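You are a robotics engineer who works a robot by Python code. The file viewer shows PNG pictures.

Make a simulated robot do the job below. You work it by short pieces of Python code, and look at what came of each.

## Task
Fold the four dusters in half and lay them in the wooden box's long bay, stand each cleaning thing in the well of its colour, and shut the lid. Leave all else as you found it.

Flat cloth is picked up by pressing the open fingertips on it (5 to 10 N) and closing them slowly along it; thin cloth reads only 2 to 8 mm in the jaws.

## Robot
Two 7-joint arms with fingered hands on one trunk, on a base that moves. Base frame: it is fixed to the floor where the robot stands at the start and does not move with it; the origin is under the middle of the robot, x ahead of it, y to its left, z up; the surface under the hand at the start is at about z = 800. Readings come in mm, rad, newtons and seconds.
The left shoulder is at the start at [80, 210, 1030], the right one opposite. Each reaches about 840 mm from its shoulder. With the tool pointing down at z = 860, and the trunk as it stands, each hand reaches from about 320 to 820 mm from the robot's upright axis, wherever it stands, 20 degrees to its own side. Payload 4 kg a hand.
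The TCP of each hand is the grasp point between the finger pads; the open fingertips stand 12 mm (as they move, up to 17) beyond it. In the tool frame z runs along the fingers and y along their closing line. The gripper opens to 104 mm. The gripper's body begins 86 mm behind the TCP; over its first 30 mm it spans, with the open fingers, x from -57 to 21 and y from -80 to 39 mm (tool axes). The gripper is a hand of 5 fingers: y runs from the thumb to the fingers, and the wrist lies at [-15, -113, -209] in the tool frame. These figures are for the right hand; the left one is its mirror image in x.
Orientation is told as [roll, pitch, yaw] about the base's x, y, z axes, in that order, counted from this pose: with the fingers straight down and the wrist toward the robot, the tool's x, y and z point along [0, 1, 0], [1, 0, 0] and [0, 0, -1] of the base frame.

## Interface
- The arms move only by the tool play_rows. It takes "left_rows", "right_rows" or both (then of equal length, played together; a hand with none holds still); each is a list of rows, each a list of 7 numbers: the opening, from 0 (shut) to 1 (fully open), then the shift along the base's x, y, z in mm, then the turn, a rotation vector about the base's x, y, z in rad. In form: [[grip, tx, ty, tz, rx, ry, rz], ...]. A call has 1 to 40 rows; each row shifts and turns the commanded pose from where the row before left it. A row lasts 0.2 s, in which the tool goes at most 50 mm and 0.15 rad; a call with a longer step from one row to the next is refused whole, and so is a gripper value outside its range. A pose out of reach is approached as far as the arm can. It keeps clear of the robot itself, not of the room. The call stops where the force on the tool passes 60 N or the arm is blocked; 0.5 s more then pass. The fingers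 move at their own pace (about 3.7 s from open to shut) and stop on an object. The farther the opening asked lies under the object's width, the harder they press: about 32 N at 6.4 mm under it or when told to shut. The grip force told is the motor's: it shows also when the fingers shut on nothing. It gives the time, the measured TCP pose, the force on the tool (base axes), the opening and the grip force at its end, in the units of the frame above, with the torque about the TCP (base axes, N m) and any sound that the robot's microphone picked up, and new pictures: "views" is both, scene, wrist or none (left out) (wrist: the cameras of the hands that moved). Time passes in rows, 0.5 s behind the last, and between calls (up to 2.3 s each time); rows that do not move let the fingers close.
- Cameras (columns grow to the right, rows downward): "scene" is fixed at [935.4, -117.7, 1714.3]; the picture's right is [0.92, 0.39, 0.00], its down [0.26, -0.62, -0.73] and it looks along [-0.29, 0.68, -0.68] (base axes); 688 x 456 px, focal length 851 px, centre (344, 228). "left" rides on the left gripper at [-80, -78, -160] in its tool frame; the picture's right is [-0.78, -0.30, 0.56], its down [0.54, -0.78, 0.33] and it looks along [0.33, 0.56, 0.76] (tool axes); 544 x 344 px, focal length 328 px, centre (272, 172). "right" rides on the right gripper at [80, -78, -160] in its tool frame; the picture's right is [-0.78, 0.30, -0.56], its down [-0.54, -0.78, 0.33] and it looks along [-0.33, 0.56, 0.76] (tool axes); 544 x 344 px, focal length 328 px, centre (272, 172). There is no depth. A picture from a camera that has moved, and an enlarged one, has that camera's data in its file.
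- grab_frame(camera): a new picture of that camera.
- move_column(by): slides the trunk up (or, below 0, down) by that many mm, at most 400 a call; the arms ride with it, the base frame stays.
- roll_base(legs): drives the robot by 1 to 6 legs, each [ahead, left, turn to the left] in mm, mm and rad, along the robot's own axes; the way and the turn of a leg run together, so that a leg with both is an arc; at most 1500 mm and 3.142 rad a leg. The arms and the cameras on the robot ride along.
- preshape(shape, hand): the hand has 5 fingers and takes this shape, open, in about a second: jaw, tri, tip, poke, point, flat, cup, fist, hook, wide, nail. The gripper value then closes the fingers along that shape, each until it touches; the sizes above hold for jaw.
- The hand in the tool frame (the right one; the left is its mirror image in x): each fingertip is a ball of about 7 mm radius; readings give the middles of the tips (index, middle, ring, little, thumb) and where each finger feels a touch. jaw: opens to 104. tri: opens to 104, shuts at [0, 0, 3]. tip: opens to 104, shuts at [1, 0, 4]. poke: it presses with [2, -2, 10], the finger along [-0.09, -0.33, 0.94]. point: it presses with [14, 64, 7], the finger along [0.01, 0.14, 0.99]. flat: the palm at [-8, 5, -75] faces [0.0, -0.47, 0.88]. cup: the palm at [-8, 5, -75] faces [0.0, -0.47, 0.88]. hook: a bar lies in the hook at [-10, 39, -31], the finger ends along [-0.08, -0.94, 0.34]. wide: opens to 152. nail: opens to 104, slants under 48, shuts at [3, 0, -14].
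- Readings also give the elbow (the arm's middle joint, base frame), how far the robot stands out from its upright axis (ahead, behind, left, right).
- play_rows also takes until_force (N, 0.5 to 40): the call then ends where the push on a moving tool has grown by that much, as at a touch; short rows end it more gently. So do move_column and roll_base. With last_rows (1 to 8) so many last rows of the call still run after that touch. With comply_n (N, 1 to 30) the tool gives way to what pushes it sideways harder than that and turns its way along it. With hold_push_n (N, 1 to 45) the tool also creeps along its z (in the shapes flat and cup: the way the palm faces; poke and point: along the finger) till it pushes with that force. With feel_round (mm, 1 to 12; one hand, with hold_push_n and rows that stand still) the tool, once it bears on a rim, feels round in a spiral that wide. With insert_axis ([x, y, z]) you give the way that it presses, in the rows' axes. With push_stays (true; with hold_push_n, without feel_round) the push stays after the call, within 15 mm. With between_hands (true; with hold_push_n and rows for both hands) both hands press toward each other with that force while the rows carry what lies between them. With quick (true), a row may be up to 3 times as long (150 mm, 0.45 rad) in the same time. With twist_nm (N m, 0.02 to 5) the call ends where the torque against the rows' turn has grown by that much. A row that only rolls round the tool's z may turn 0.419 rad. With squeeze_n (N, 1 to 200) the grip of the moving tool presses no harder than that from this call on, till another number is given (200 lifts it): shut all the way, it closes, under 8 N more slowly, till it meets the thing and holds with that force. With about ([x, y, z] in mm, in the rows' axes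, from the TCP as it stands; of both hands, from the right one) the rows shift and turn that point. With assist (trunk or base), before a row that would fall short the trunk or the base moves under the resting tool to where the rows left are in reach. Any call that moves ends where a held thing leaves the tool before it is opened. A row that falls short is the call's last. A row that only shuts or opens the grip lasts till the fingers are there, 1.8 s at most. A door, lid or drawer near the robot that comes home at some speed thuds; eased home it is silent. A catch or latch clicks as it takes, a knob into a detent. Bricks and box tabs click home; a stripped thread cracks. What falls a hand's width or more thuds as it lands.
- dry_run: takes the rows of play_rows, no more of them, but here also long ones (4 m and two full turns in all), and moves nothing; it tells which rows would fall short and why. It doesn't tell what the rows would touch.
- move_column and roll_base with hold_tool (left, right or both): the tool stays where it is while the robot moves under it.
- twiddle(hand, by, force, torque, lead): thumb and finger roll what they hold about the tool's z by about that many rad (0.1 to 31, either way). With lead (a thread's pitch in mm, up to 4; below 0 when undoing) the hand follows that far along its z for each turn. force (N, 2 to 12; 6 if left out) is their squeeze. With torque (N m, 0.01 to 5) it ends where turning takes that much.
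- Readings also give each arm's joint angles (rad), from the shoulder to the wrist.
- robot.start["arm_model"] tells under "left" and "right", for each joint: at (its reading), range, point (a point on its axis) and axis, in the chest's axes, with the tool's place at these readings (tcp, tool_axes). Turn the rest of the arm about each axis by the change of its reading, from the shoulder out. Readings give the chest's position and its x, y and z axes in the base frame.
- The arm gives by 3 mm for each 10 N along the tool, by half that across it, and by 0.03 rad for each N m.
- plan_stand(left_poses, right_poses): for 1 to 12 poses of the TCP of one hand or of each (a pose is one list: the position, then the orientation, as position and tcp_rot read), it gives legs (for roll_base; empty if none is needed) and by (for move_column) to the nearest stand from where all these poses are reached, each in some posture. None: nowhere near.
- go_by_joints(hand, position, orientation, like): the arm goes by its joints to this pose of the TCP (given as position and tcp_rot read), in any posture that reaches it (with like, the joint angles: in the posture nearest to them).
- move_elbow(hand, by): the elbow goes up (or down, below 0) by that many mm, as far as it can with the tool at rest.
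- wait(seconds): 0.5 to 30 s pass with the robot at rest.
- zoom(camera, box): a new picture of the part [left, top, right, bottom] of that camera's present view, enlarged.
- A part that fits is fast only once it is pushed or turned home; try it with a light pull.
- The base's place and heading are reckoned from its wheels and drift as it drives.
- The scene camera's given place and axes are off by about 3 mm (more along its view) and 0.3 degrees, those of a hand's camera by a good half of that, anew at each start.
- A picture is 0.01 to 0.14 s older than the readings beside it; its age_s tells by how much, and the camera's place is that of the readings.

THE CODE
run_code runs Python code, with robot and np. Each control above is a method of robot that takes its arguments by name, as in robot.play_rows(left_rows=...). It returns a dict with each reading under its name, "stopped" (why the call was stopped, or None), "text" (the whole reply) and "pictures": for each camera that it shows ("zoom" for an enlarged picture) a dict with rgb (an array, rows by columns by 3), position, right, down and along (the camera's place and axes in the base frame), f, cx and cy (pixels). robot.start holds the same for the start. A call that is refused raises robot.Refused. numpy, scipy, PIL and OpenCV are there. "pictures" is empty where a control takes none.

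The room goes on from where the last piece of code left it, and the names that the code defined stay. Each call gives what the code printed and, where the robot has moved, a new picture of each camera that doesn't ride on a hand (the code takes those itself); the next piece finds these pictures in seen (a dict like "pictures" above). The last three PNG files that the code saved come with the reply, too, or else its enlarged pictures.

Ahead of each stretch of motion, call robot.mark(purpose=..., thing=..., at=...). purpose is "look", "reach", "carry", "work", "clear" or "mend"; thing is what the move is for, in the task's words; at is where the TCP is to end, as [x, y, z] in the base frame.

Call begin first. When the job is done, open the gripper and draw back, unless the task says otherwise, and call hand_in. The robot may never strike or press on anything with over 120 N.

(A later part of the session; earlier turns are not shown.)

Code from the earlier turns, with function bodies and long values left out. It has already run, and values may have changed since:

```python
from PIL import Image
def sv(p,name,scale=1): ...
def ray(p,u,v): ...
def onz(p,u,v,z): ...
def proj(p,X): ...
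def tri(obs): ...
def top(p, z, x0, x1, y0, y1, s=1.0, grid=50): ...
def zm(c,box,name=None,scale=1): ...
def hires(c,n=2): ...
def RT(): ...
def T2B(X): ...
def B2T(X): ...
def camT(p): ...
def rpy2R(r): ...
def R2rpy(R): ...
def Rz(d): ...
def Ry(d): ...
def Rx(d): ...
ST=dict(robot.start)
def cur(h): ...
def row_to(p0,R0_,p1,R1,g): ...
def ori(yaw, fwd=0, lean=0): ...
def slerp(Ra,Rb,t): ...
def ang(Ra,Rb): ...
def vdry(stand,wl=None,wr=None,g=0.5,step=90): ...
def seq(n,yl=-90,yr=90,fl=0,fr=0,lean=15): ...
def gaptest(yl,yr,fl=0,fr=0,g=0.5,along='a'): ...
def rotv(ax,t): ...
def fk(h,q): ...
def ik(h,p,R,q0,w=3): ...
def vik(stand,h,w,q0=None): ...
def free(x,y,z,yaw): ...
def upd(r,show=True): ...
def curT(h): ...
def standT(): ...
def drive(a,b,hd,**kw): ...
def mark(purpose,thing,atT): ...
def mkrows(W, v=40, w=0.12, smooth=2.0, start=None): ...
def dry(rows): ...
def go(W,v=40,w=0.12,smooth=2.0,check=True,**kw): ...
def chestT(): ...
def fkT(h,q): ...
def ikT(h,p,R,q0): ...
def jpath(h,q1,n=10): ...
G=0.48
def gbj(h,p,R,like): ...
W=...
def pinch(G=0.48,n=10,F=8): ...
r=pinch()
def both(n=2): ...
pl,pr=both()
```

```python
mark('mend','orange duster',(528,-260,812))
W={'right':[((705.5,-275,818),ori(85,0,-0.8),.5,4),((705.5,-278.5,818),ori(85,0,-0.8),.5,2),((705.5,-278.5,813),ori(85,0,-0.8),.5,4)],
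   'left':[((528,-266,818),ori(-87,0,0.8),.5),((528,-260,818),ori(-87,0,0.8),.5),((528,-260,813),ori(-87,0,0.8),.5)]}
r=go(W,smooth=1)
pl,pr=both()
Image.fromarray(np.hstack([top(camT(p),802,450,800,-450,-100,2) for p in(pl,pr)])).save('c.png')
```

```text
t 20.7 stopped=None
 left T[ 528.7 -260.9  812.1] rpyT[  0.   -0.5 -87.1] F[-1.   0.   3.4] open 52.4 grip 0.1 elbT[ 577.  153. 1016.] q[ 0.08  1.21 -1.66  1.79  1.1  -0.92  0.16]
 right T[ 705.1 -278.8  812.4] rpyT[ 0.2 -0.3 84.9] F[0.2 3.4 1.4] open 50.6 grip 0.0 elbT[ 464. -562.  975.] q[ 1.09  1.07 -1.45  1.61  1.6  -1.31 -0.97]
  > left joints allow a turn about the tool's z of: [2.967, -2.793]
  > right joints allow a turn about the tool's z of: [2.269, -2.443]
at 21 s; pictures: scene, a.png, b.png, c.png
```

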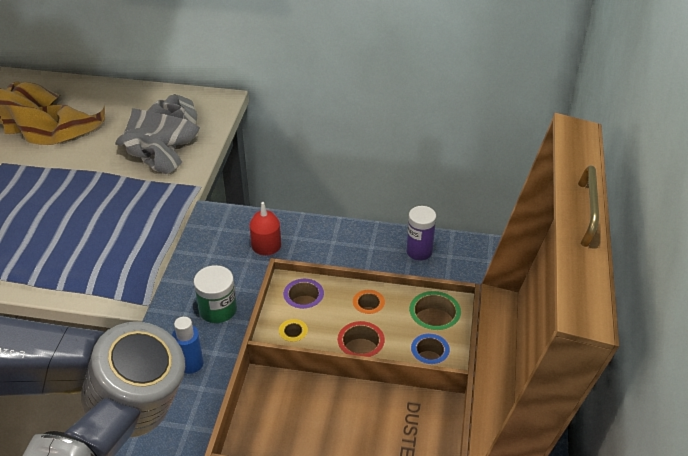

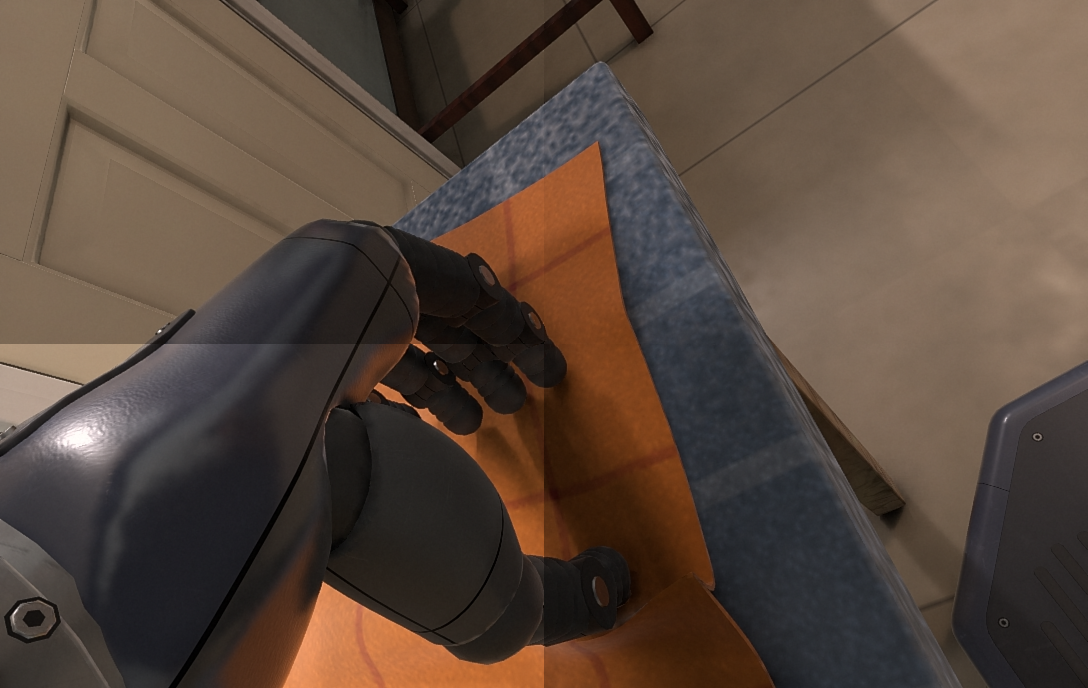

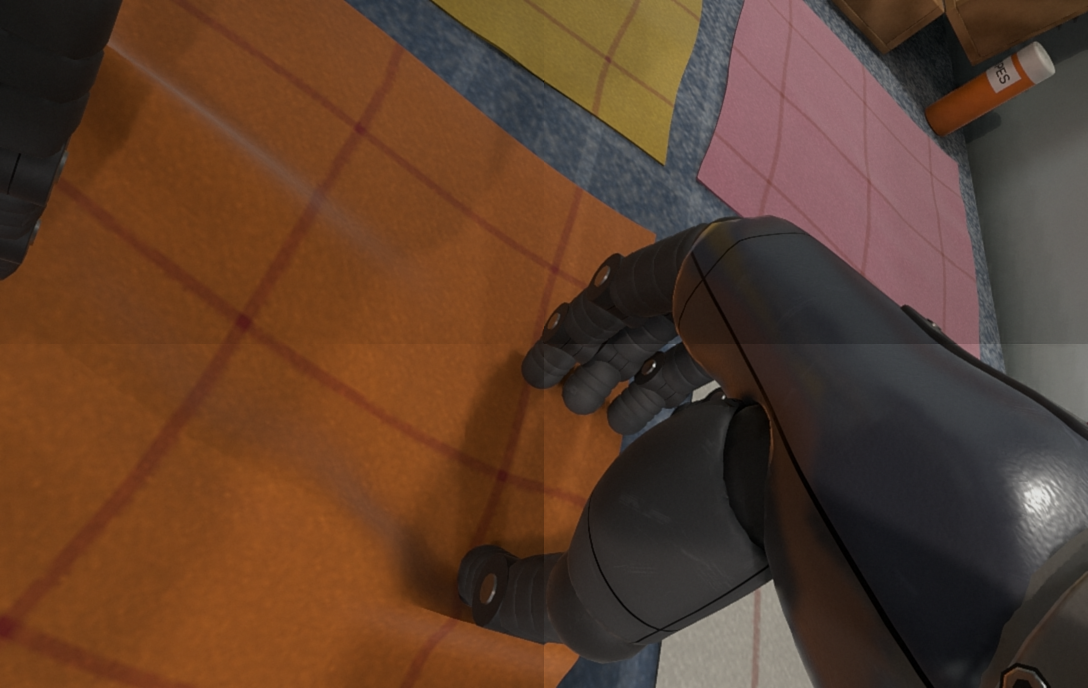

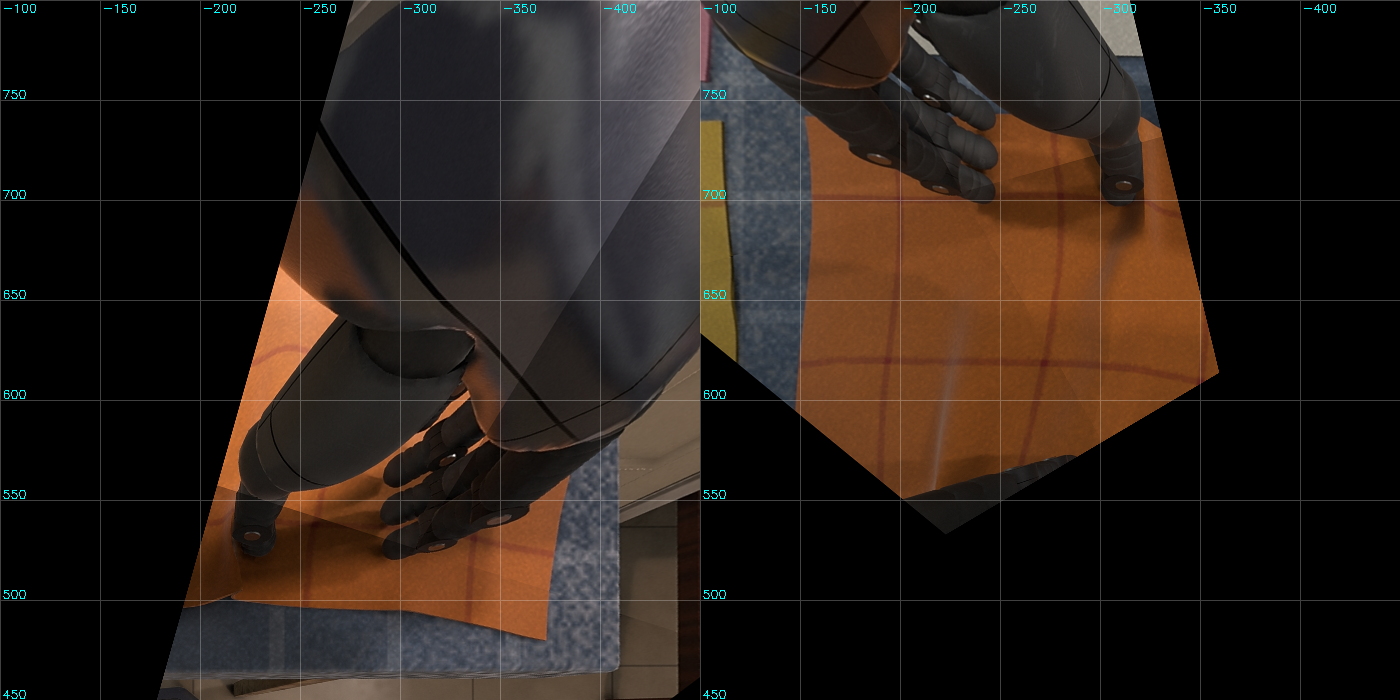

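```python
def pinch(G=0.5,n=12,F=11,tl=0,tr=0,pre=4,g1=0):
    gs=[G]*pre+list(np.linspace(G,g1,n+1)[1:])+[g1]
    out={}
    for h,t in(('left',-tl),('right',tr)):
        rows=[[float(g),0,0,0,0,0,0] for g in gs]
        if t:
            for i in range(2): rows[i][4:]=[float(v) for v in T2B([np.radians(t)/2,0,0])]
        out[h+'_rows']=rows
    return upd(robot.play_rows(**out,hold_push_n=F))
mark('work','orange duster',(528,-261,811))
r=pinch(tl=0.7,tr=0.6)
print(ST['left_fingertips'],ST['right_fingertips'],B2T(ST['left_ft_torque']),B2T(ST['right_ft_torque']))
pl,pr=both()
Image.fromarray(np.hstack([top(camT(p),802,450,800,-450,-100,2) for p in(pl,pr)])).save('c.png')
```

```text
t 29.2 stopped=None
 left T[ 528.3 -263.4  811.1] rpyT[  0.1  -2.2 -87. ] F[-3.5 -3.  12.8] open 6.6 grip 32.2 elbT[ 573.  157. 1009.] q[ 0.09  1.18 -1.66  1.79  1.08 -0.89  0.15]
 right T[ 704.4 -276.8  810.7] rpyT[ 0.2 -1.7 85. ] F[-1.7  5.  11. ] open 4.8 grip 31.5 elbT[ 460. -560.  969.] q[ 1.1   1.05 -1.44  1.6   1.61 -1.31 -1.  ]
  > left_mean force: [-1.22, -3.33, 10.64]
  > right_mean force: [-0.96, 4.43, 10.72]
  > left joints allow a turn about the tool's z of: [2.967, -2.793]
  > right joints allow a turn about the tool's z of: [2.269, -2.443]
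[[-6.2, 12.3, 2.5], [10.5, 9.4, 1.8], [27.2, 8.1, 1.0], [42.8, 11.3, -12.2], [-0.9, 9.2, -5.2]] [[8.9, 7.0, 2.9], [-11.9, 7.0, 1.1], [-27.0, 5.8, 0.9], [-42.7, 8.0, -11.2], [1.6, 6.8, -3.6]] [ 0.03970741 -0.14220873  0.03      ] [-0.2775466   0.04204625  0.03      ]
at 30 s; pictures: scene, a.png, b.png, c.png
```

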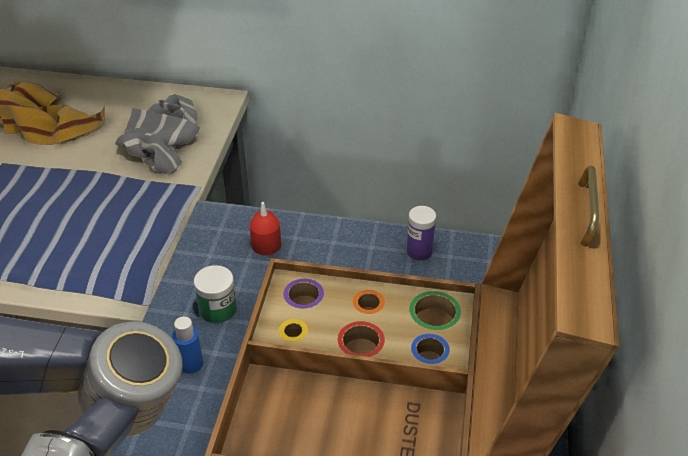

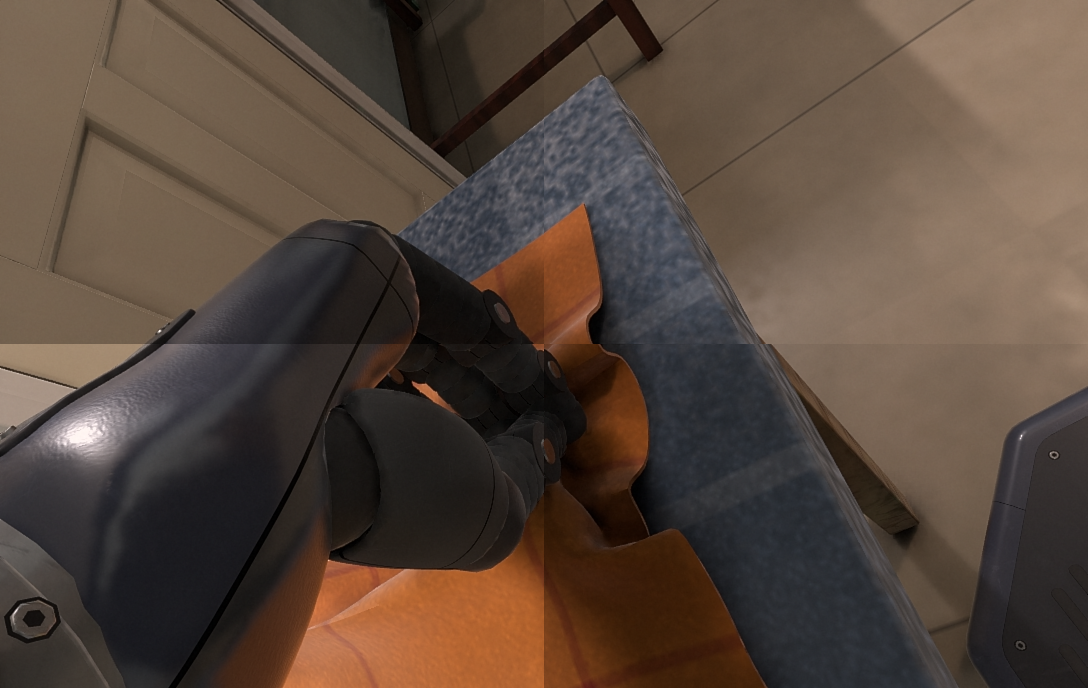

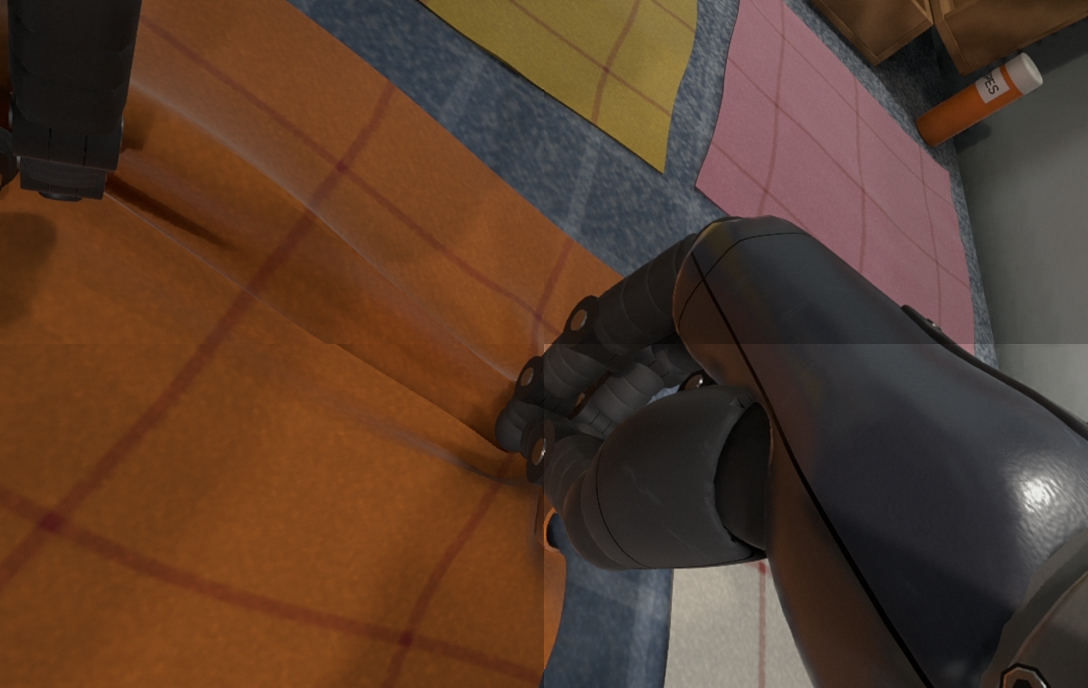

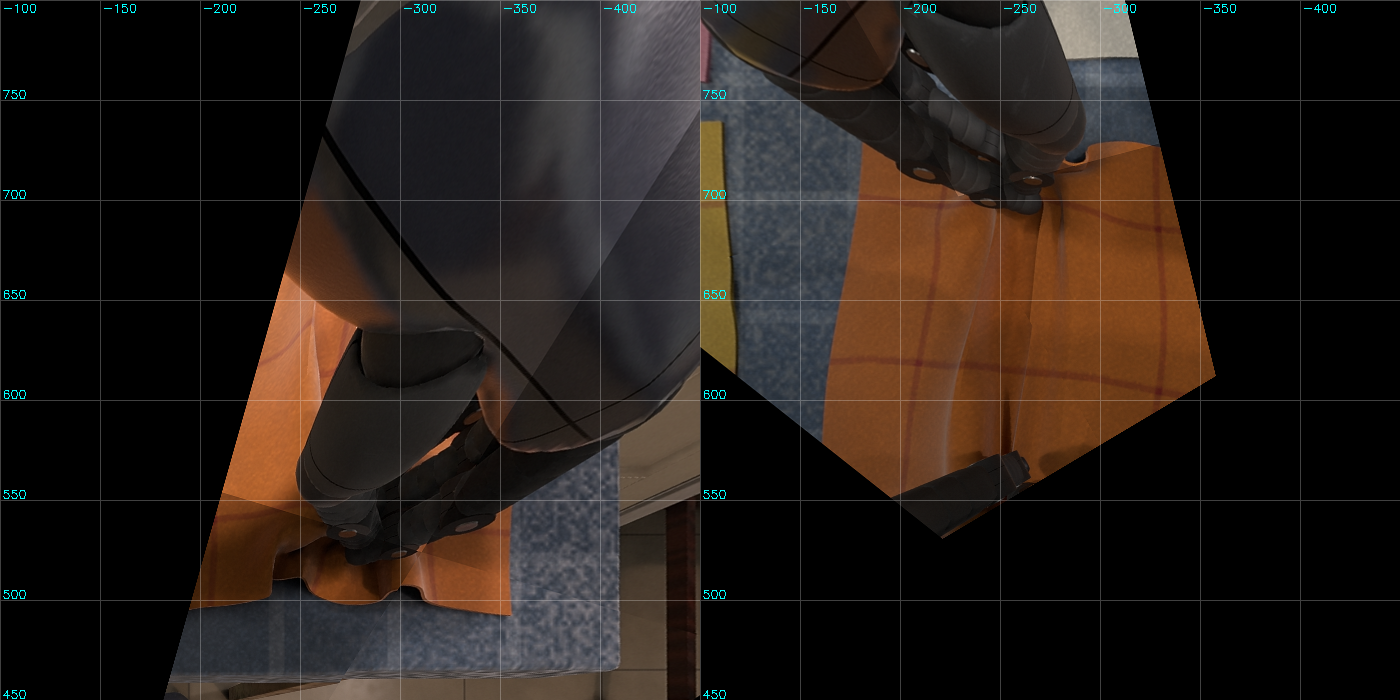

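```python
mark('work','orange duster',(529,-268,940))
W={'right':[((704,-275,840),ori(85),0,10),((703,-270,940),ori(85),0,20)],
   'left':[((529,-264,840),ori(-87),0),((530,-268,940),ori(-87),0)]}
r=go(W)
print(ST['left_fingertips'],ST['right_fingertips'])
pl,pr=both()
```

```text
t 33.2 stopped=None
 left T[ 530.6 -265.6  932.7] rpyT[  0.1   0.6 -86.9] F[ 0.8 -0.8 -1.8] open 5.5 grip 31.4 elbT[ 597.  135. 1082.] q[ 0.    1.46 -1.39  1.82  1.38 -1.15  0.21]
 right T[ 704.3 -271.5  934.2] rpyT[ 0.1  0.3 85.1] F[ 0.1  3.3 -1.2] open 0.9 grip 31.9 elbT[ 499. -571. 1036.] q[ 1.01  1.31 -1.23  1.67  1.78 -1.47 -0.76]
  > left joints allow a turn about the tool's z of: [2.443, -1.571]
  > right joints allow a turn about the tool's z of: [3.316, -2.443]
[[-2.5, 13.0, 3.5], [10.6, 7.9, 2.6], [26.6, 5.5, -0.7], [42.9, 9.4, -12.4], [1.1, 9.0, -4.2]] [[6.7, 8.4, 4.3], [-13.6, 6.9, 3.0], [-27.1, 3.1, 0.3], [-42.3, 3.8, -12.4], [-0.2, 7.5, -3.1]]
at 34 s; pictures: scene, a.png, b.png
```

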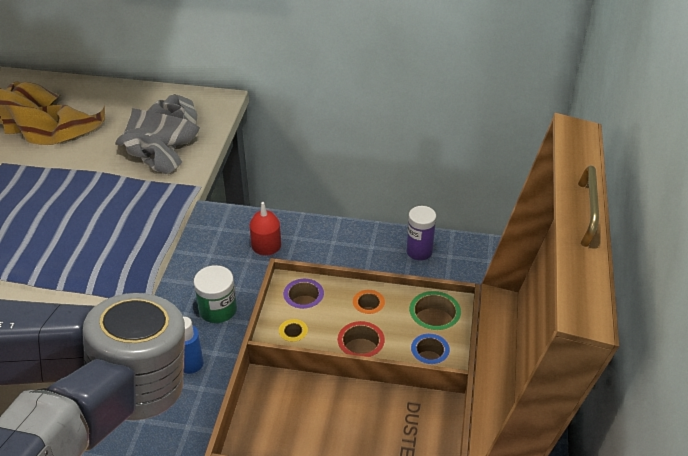

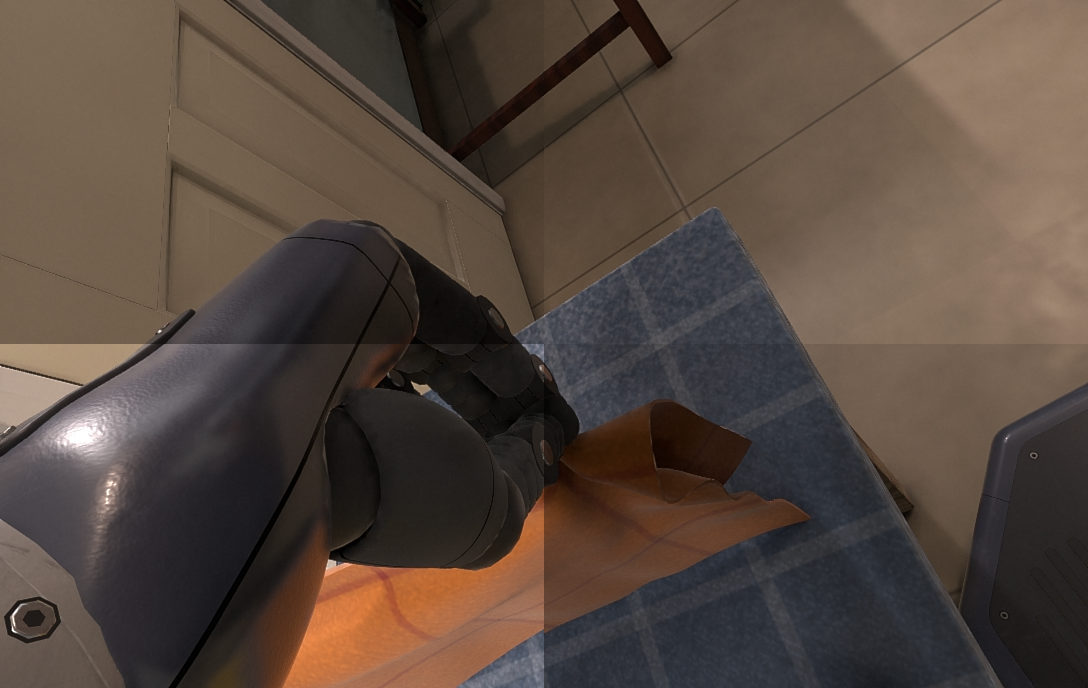

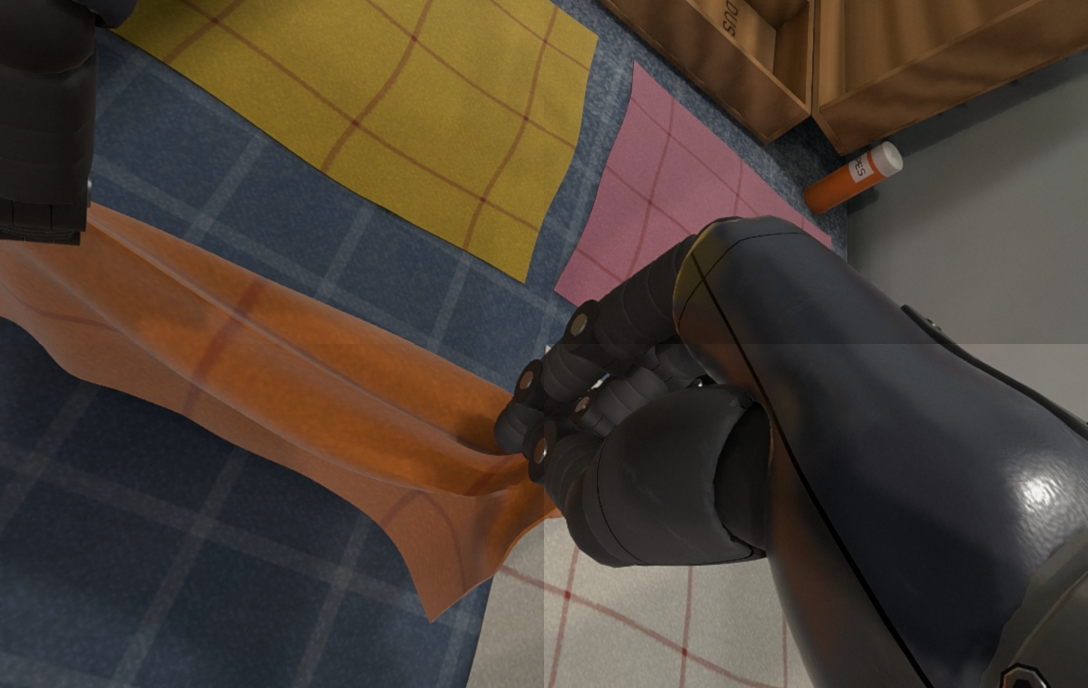

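```python
mark('carry','orange duster',(783,67,934))
drive(300,70,22)
pl,pr=both()
```

```text
t 36.1 stopped=None
 left T[612.2  31.6 932.1] rpyT[  0.    0.8 -69.8] F[-0.3 -0.1  0.2] open 5.1 grip 31.8 elbT[ 558.  433. 1083.] q[ 0.    1.46 -1.39  1.82  1.38 -1.15  0.21]
 right T[779.6  76.3 934. ] rpyT[1.000e-01 4.000e-01 1.023e+02] F[-1.4  1.2 -0.1] open 0.9 grip 32.1 elbT[ 672. -271. 1036.] q[ 1.01  1.31 -1.23  1.67  1.78 -1.47 -0.76]
stand [295.2  76.2  22.1] chest [273.9, 141.0, 1119.9]
at 37 s; pictures: scene, a.png, b.png
```

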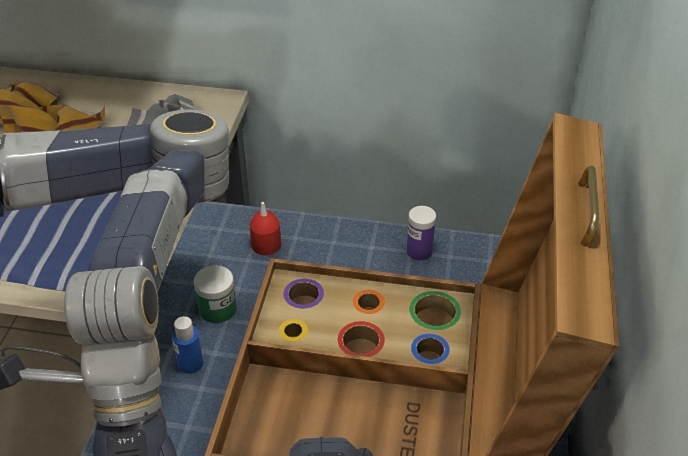

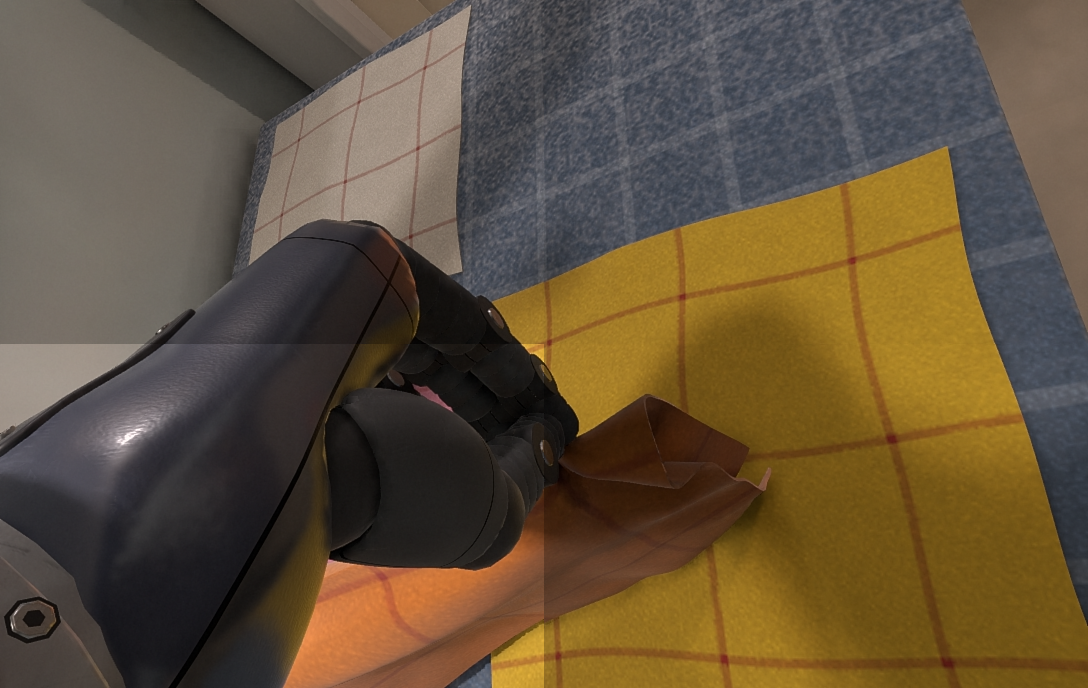

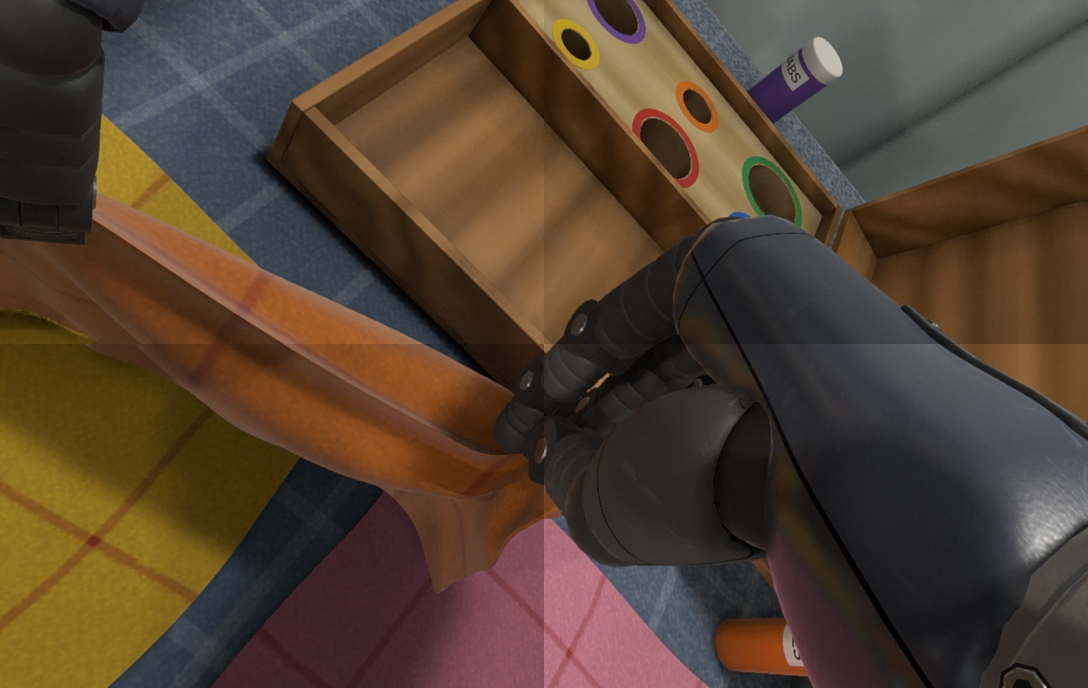

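```python
Image.fromarray(np.hstack([top(camT(pr),850,550,1000,100,550,1.6),top(camT(pl),802,450,900,-200,200,1.6)])).save('c.png')
zm('left',[240,160,420,340],'a.png',2);zm('right',[0,80,300,320],'b.png',2)
```

```text
at 38 s; pictures: c.png, a.png, b.png
```

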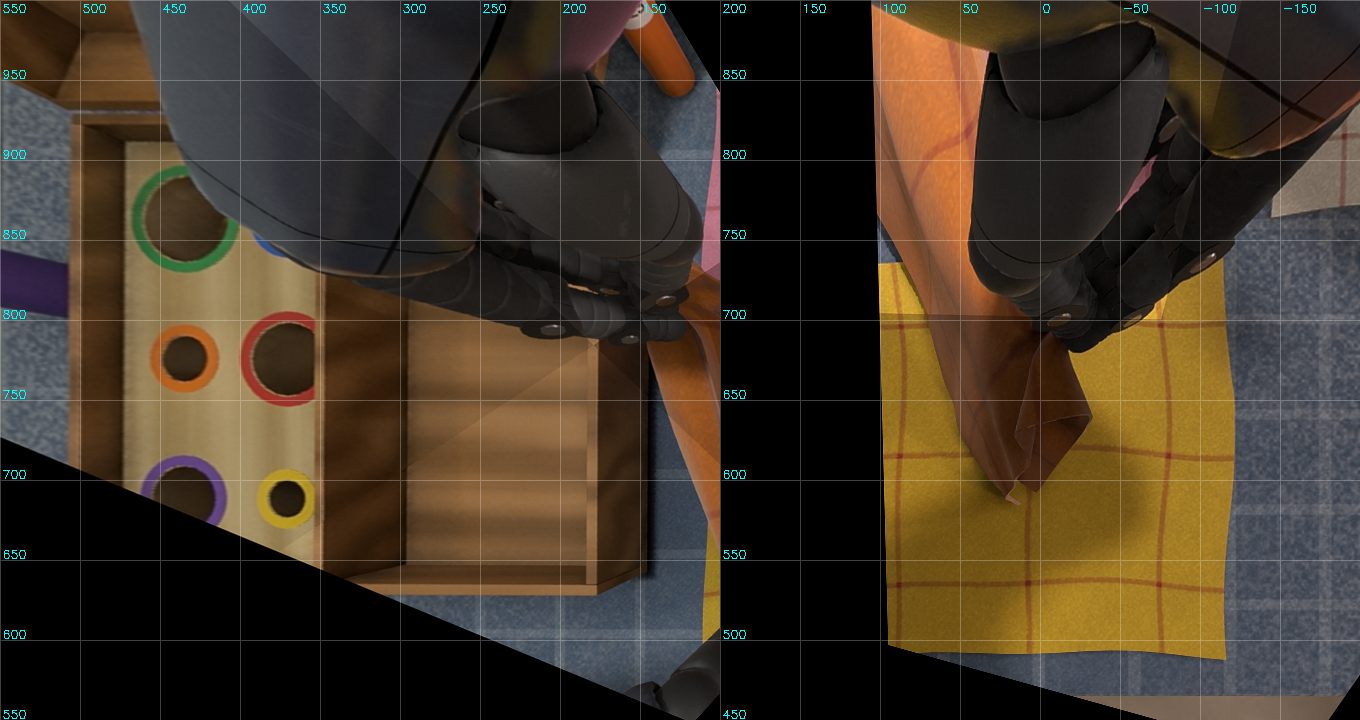

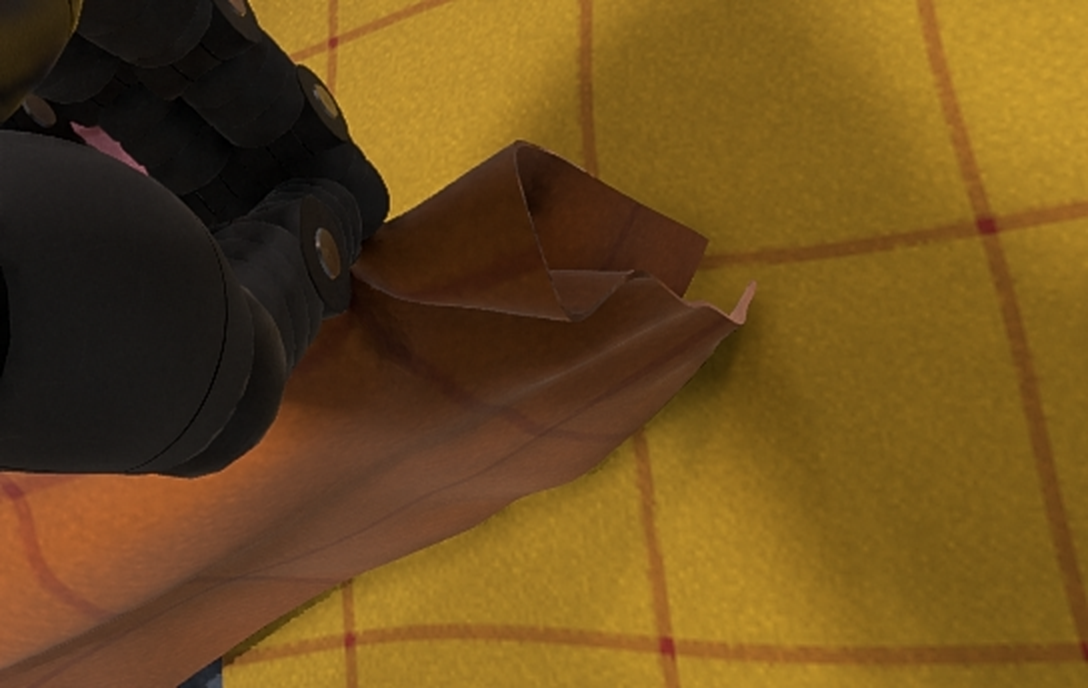

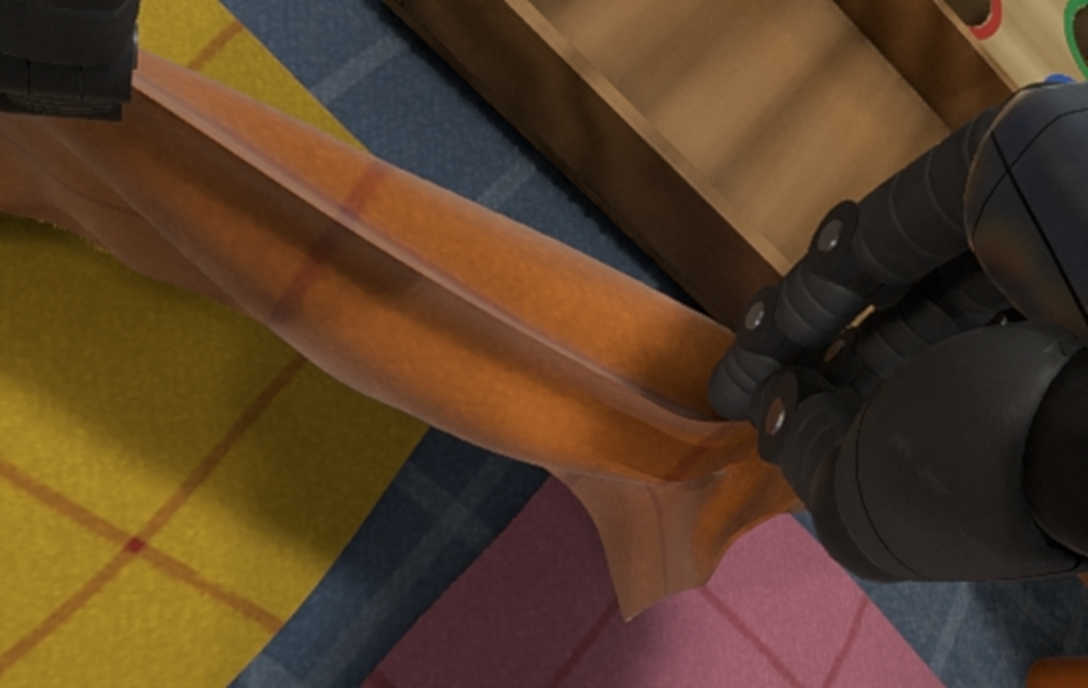

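```python
aL,aR=688,865
mark('carry','orange duster',(aR,322,824))
W={'right':[((825,95,960),ori(92),0,25),((aR,140,950),ori(85),0,25),((aR,225,885),ori(85,0,-10),0,20)],
   'left':[((650,72,960),ori(-80),0),((aL,140,950),ori(-87),0),((aL,225,885),ori(-87,0,-10),0)]}
W2={'right':W['right']+[((aR,290,842),ori(85,0,-20),0,20),((aR,322,824),ori(85,0,-20),0,20)],'left':W['left']+[((aL,290,842),ori(-87,0,-20),0),((aL,322,824),ori(-87,0,-20),0)]}
print(dry(mkrows(W2)))
r=go(W)
pl,pr=both()
```

```text
every row is in reach
t 40.6 stopped=None
 left T[688.  225.  885.2] rpyT[  0.6  10.  -86.9] F[ 0.7  0.4 -0.1] open 5.1 grip 32.4 elbT[ 491.  514. 1051.] q[ 0.36  1.35 -1.36  1.54  1.66 -1.41 -0.77]
 right T[864.4 224.7 884.6] rpyT[ 0.6 -9.9 85.1] F[-2.4  1.7  0.4] open 0.9 grip 31.8 elbT[ 714. -176. 1011.] q[ 0.64  1.22 -1.27  1.31  1.58 -1.05 -0.6 ]
  > left joints allow a turn about the tool's z of: [2.269, -3.491]
  > right joints allow a turn about the tool's z of: [3.491, -1.571]
at 41 s; pictures: scene, a.png, b.png
```

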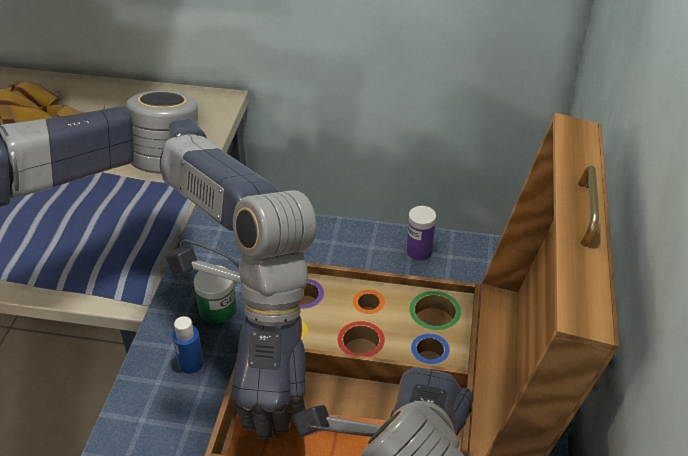

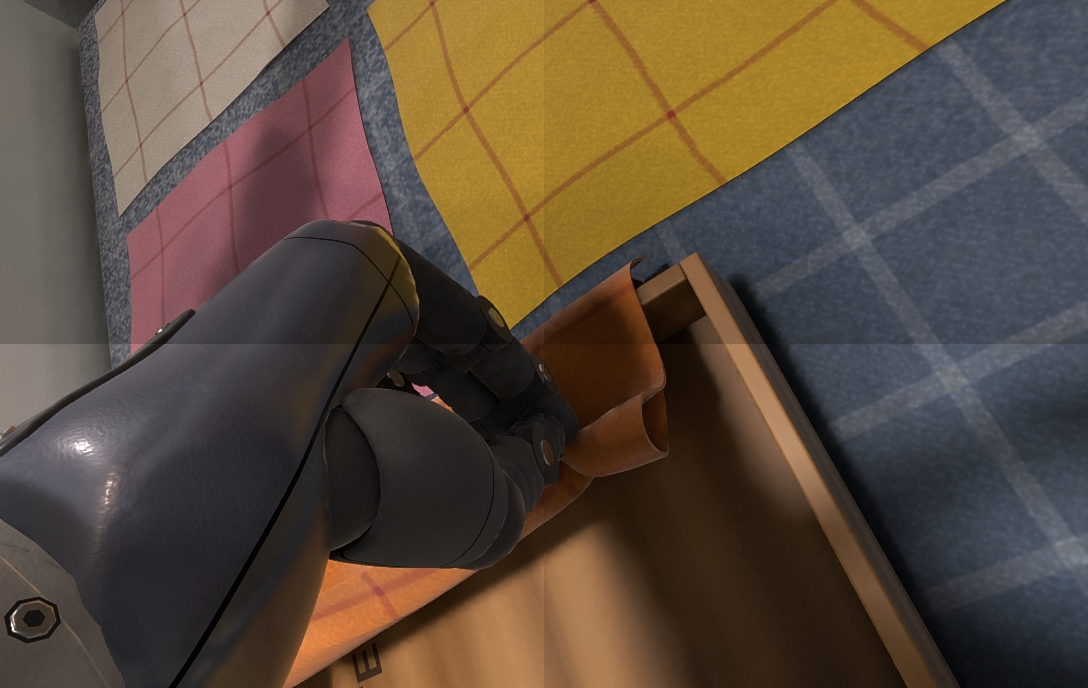

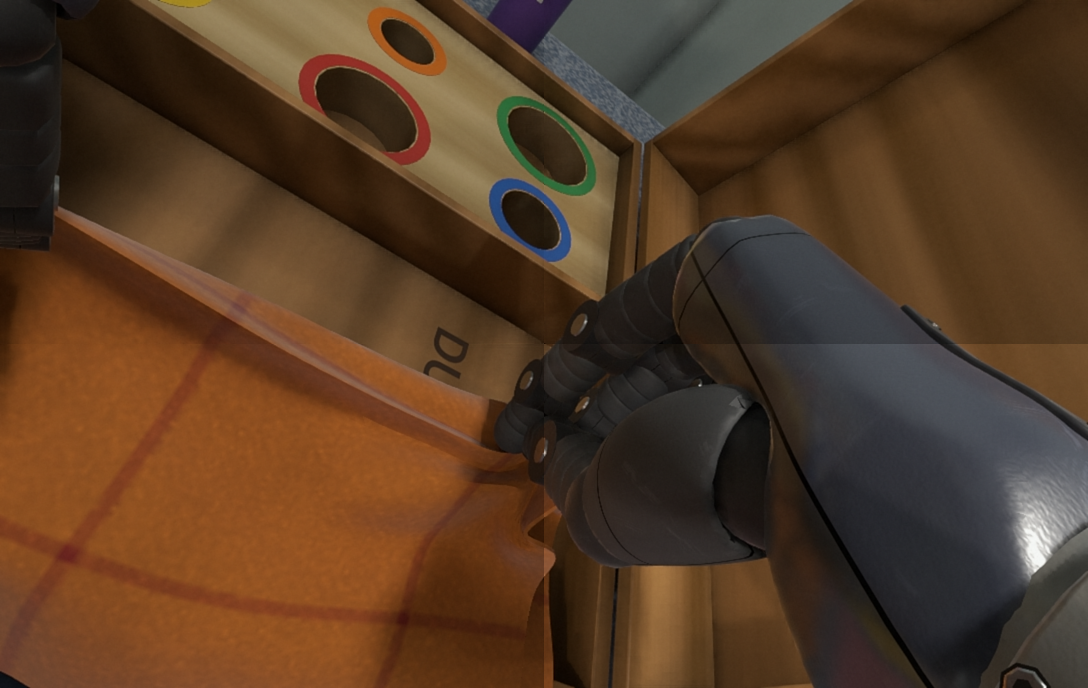

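```python
aL,aR=684,861
W={'right':[((aR,290,842),ori(85,0,-20),0,18),((aR,321,826),ori(85,0,-20),0,12)],'left':[((aL,290,842),ori(-87,0,-20),0),((aL,321,826),ori(-87,0,-20),0)]}
r=go(W)
pl,pr=both()
```

```text
t 43.8 stopped=None
 left T[683.5 319.9 826.1] rpyT[  0.9  19.9 -86.8] F[ 2.2 -1.8  0.3] open 5.1 grip 32.0 elbT[ 455.  540. 1041.] q[ 0.51  1.31 -1.5   1.52  1.54 -1.43 -0.93]
 right T[861.5 319.3 828.3] rpyT[  1.9 -20.3  84.5] F[-4.8 -4.1  3. ] open 0.0 grip 31.6 elbT[ 704. -115.  964.] q[ 0.42  1.05 -1.22  1.09  1.62 -0.8  -0.78]
  > right_touch: [-, [-13.2, 33.0, -11.2], -, -, -]
  > left joints allow a turn about the tool's z of: [2.269, -2.094]
  > right joints allow a turn about the tool's z of: [2.967, -1.047]
at 44 s; pictures: scene, a.png, b.png
```

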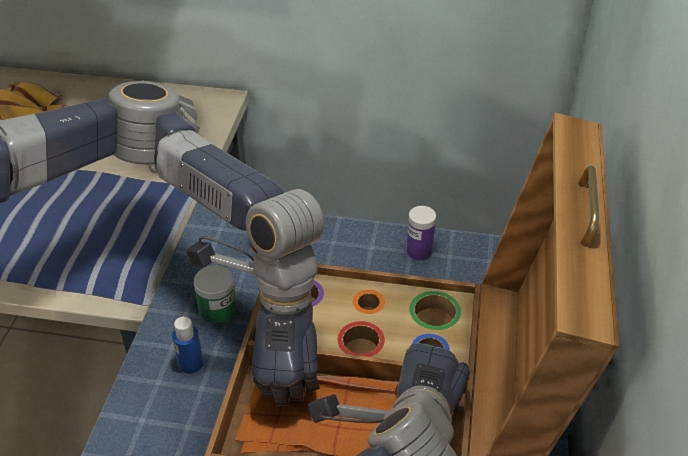

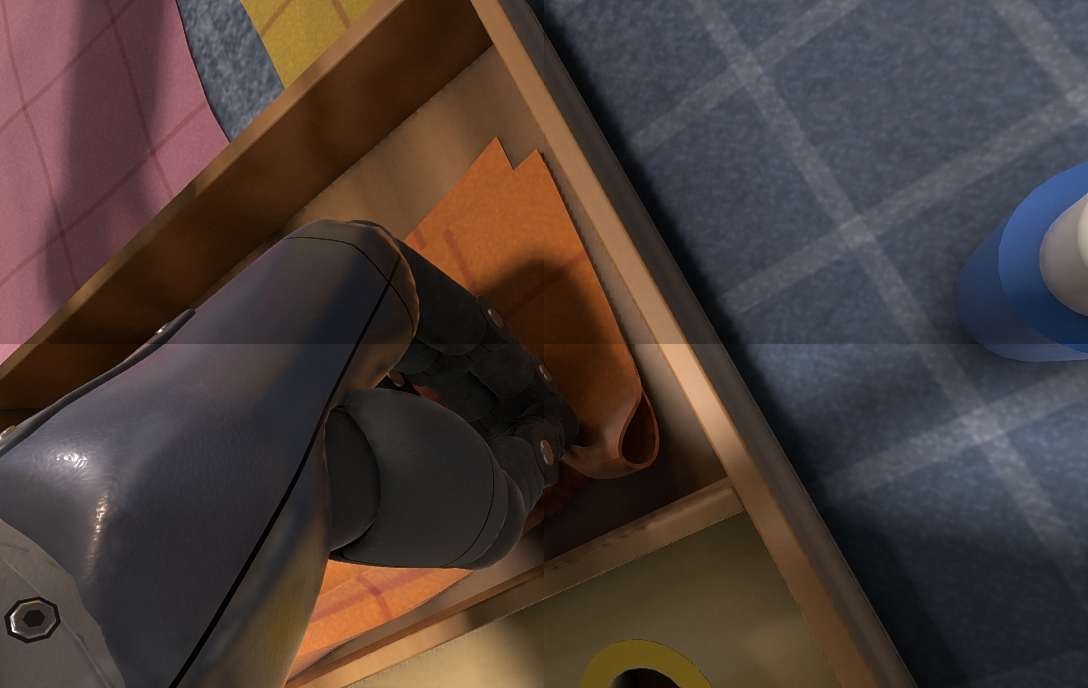

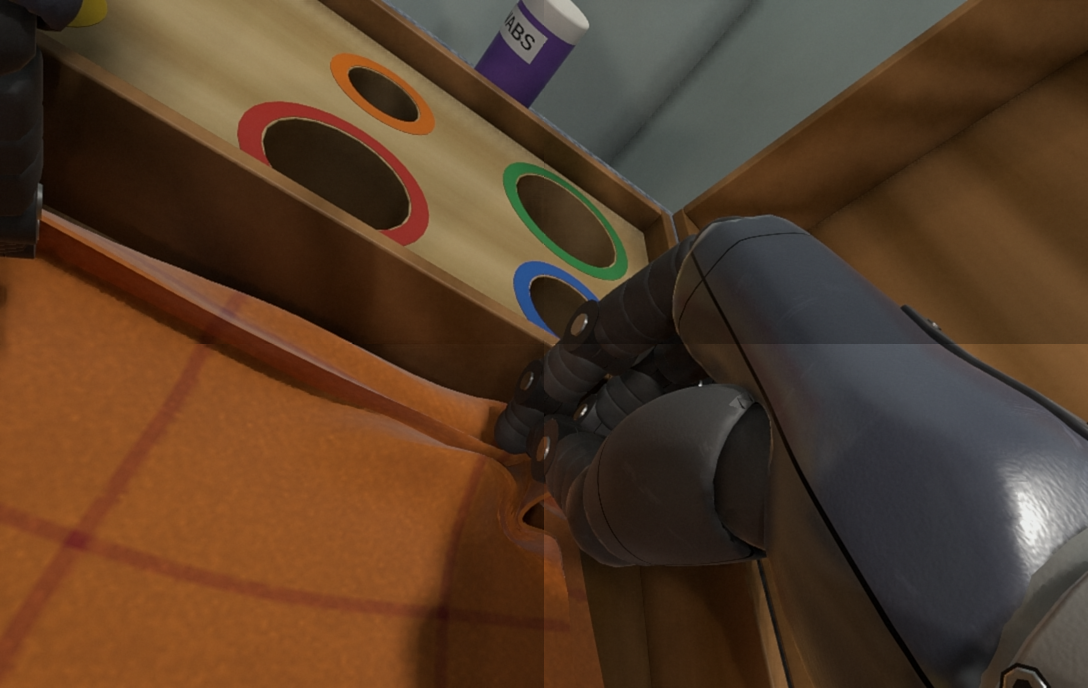

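```python
mark('clear','orange duster',(aR,270,920))
W={'right':[((aR,308,836),ori(85,0,-16),.33,3.0),((aR,298,870),ori(85,0,-10),.4,10),((aR-15,240,940),ori(85),.5,30)],
   'left':[((aL,310,836),ori(-87,0,-16),.33),((aL,300,870),ori(-87,0,-10),.4),((aL-15,240,940),ori(-87),.5)]}
r=go(W,smooth=1.5)
pl,pr=both()
Image.fromarray(np.hstack([top(camT(p),810,600,960,150,400,2) for p in(pl,pr,hires('scene',2))])).save('c.png')
```

```text
t 47.0 stopped=None
 left T[668.7 240.9 940.3] rpyT[  0.2   0.1 -87. ] F[-1.9 -1.   1.1] open 50.8 grip 0.0 elbT[ 460.  539. 1050.] q[ 0.5   1.36 -1.24  1.6   1.83 -1.46 -0.82]
 right T[846.  242.  938.1] rpyT[-0.1  0.2 85. ] F[-0.6  1.8  0.6] open 51.3 grip 0.1 elbT[ 741. -143. 1074.] q[ 0.51  1.44 -1.28  1.3   1.58 -1.21 -0.37]
  > left joints allow a turn about the tool's z of: [2.269, -3.491]
  > right joints allow a turn about the tool's z of: [2.967, -1.222]
at 47 s; pictures: scene, a.png, b.png, c.png
```

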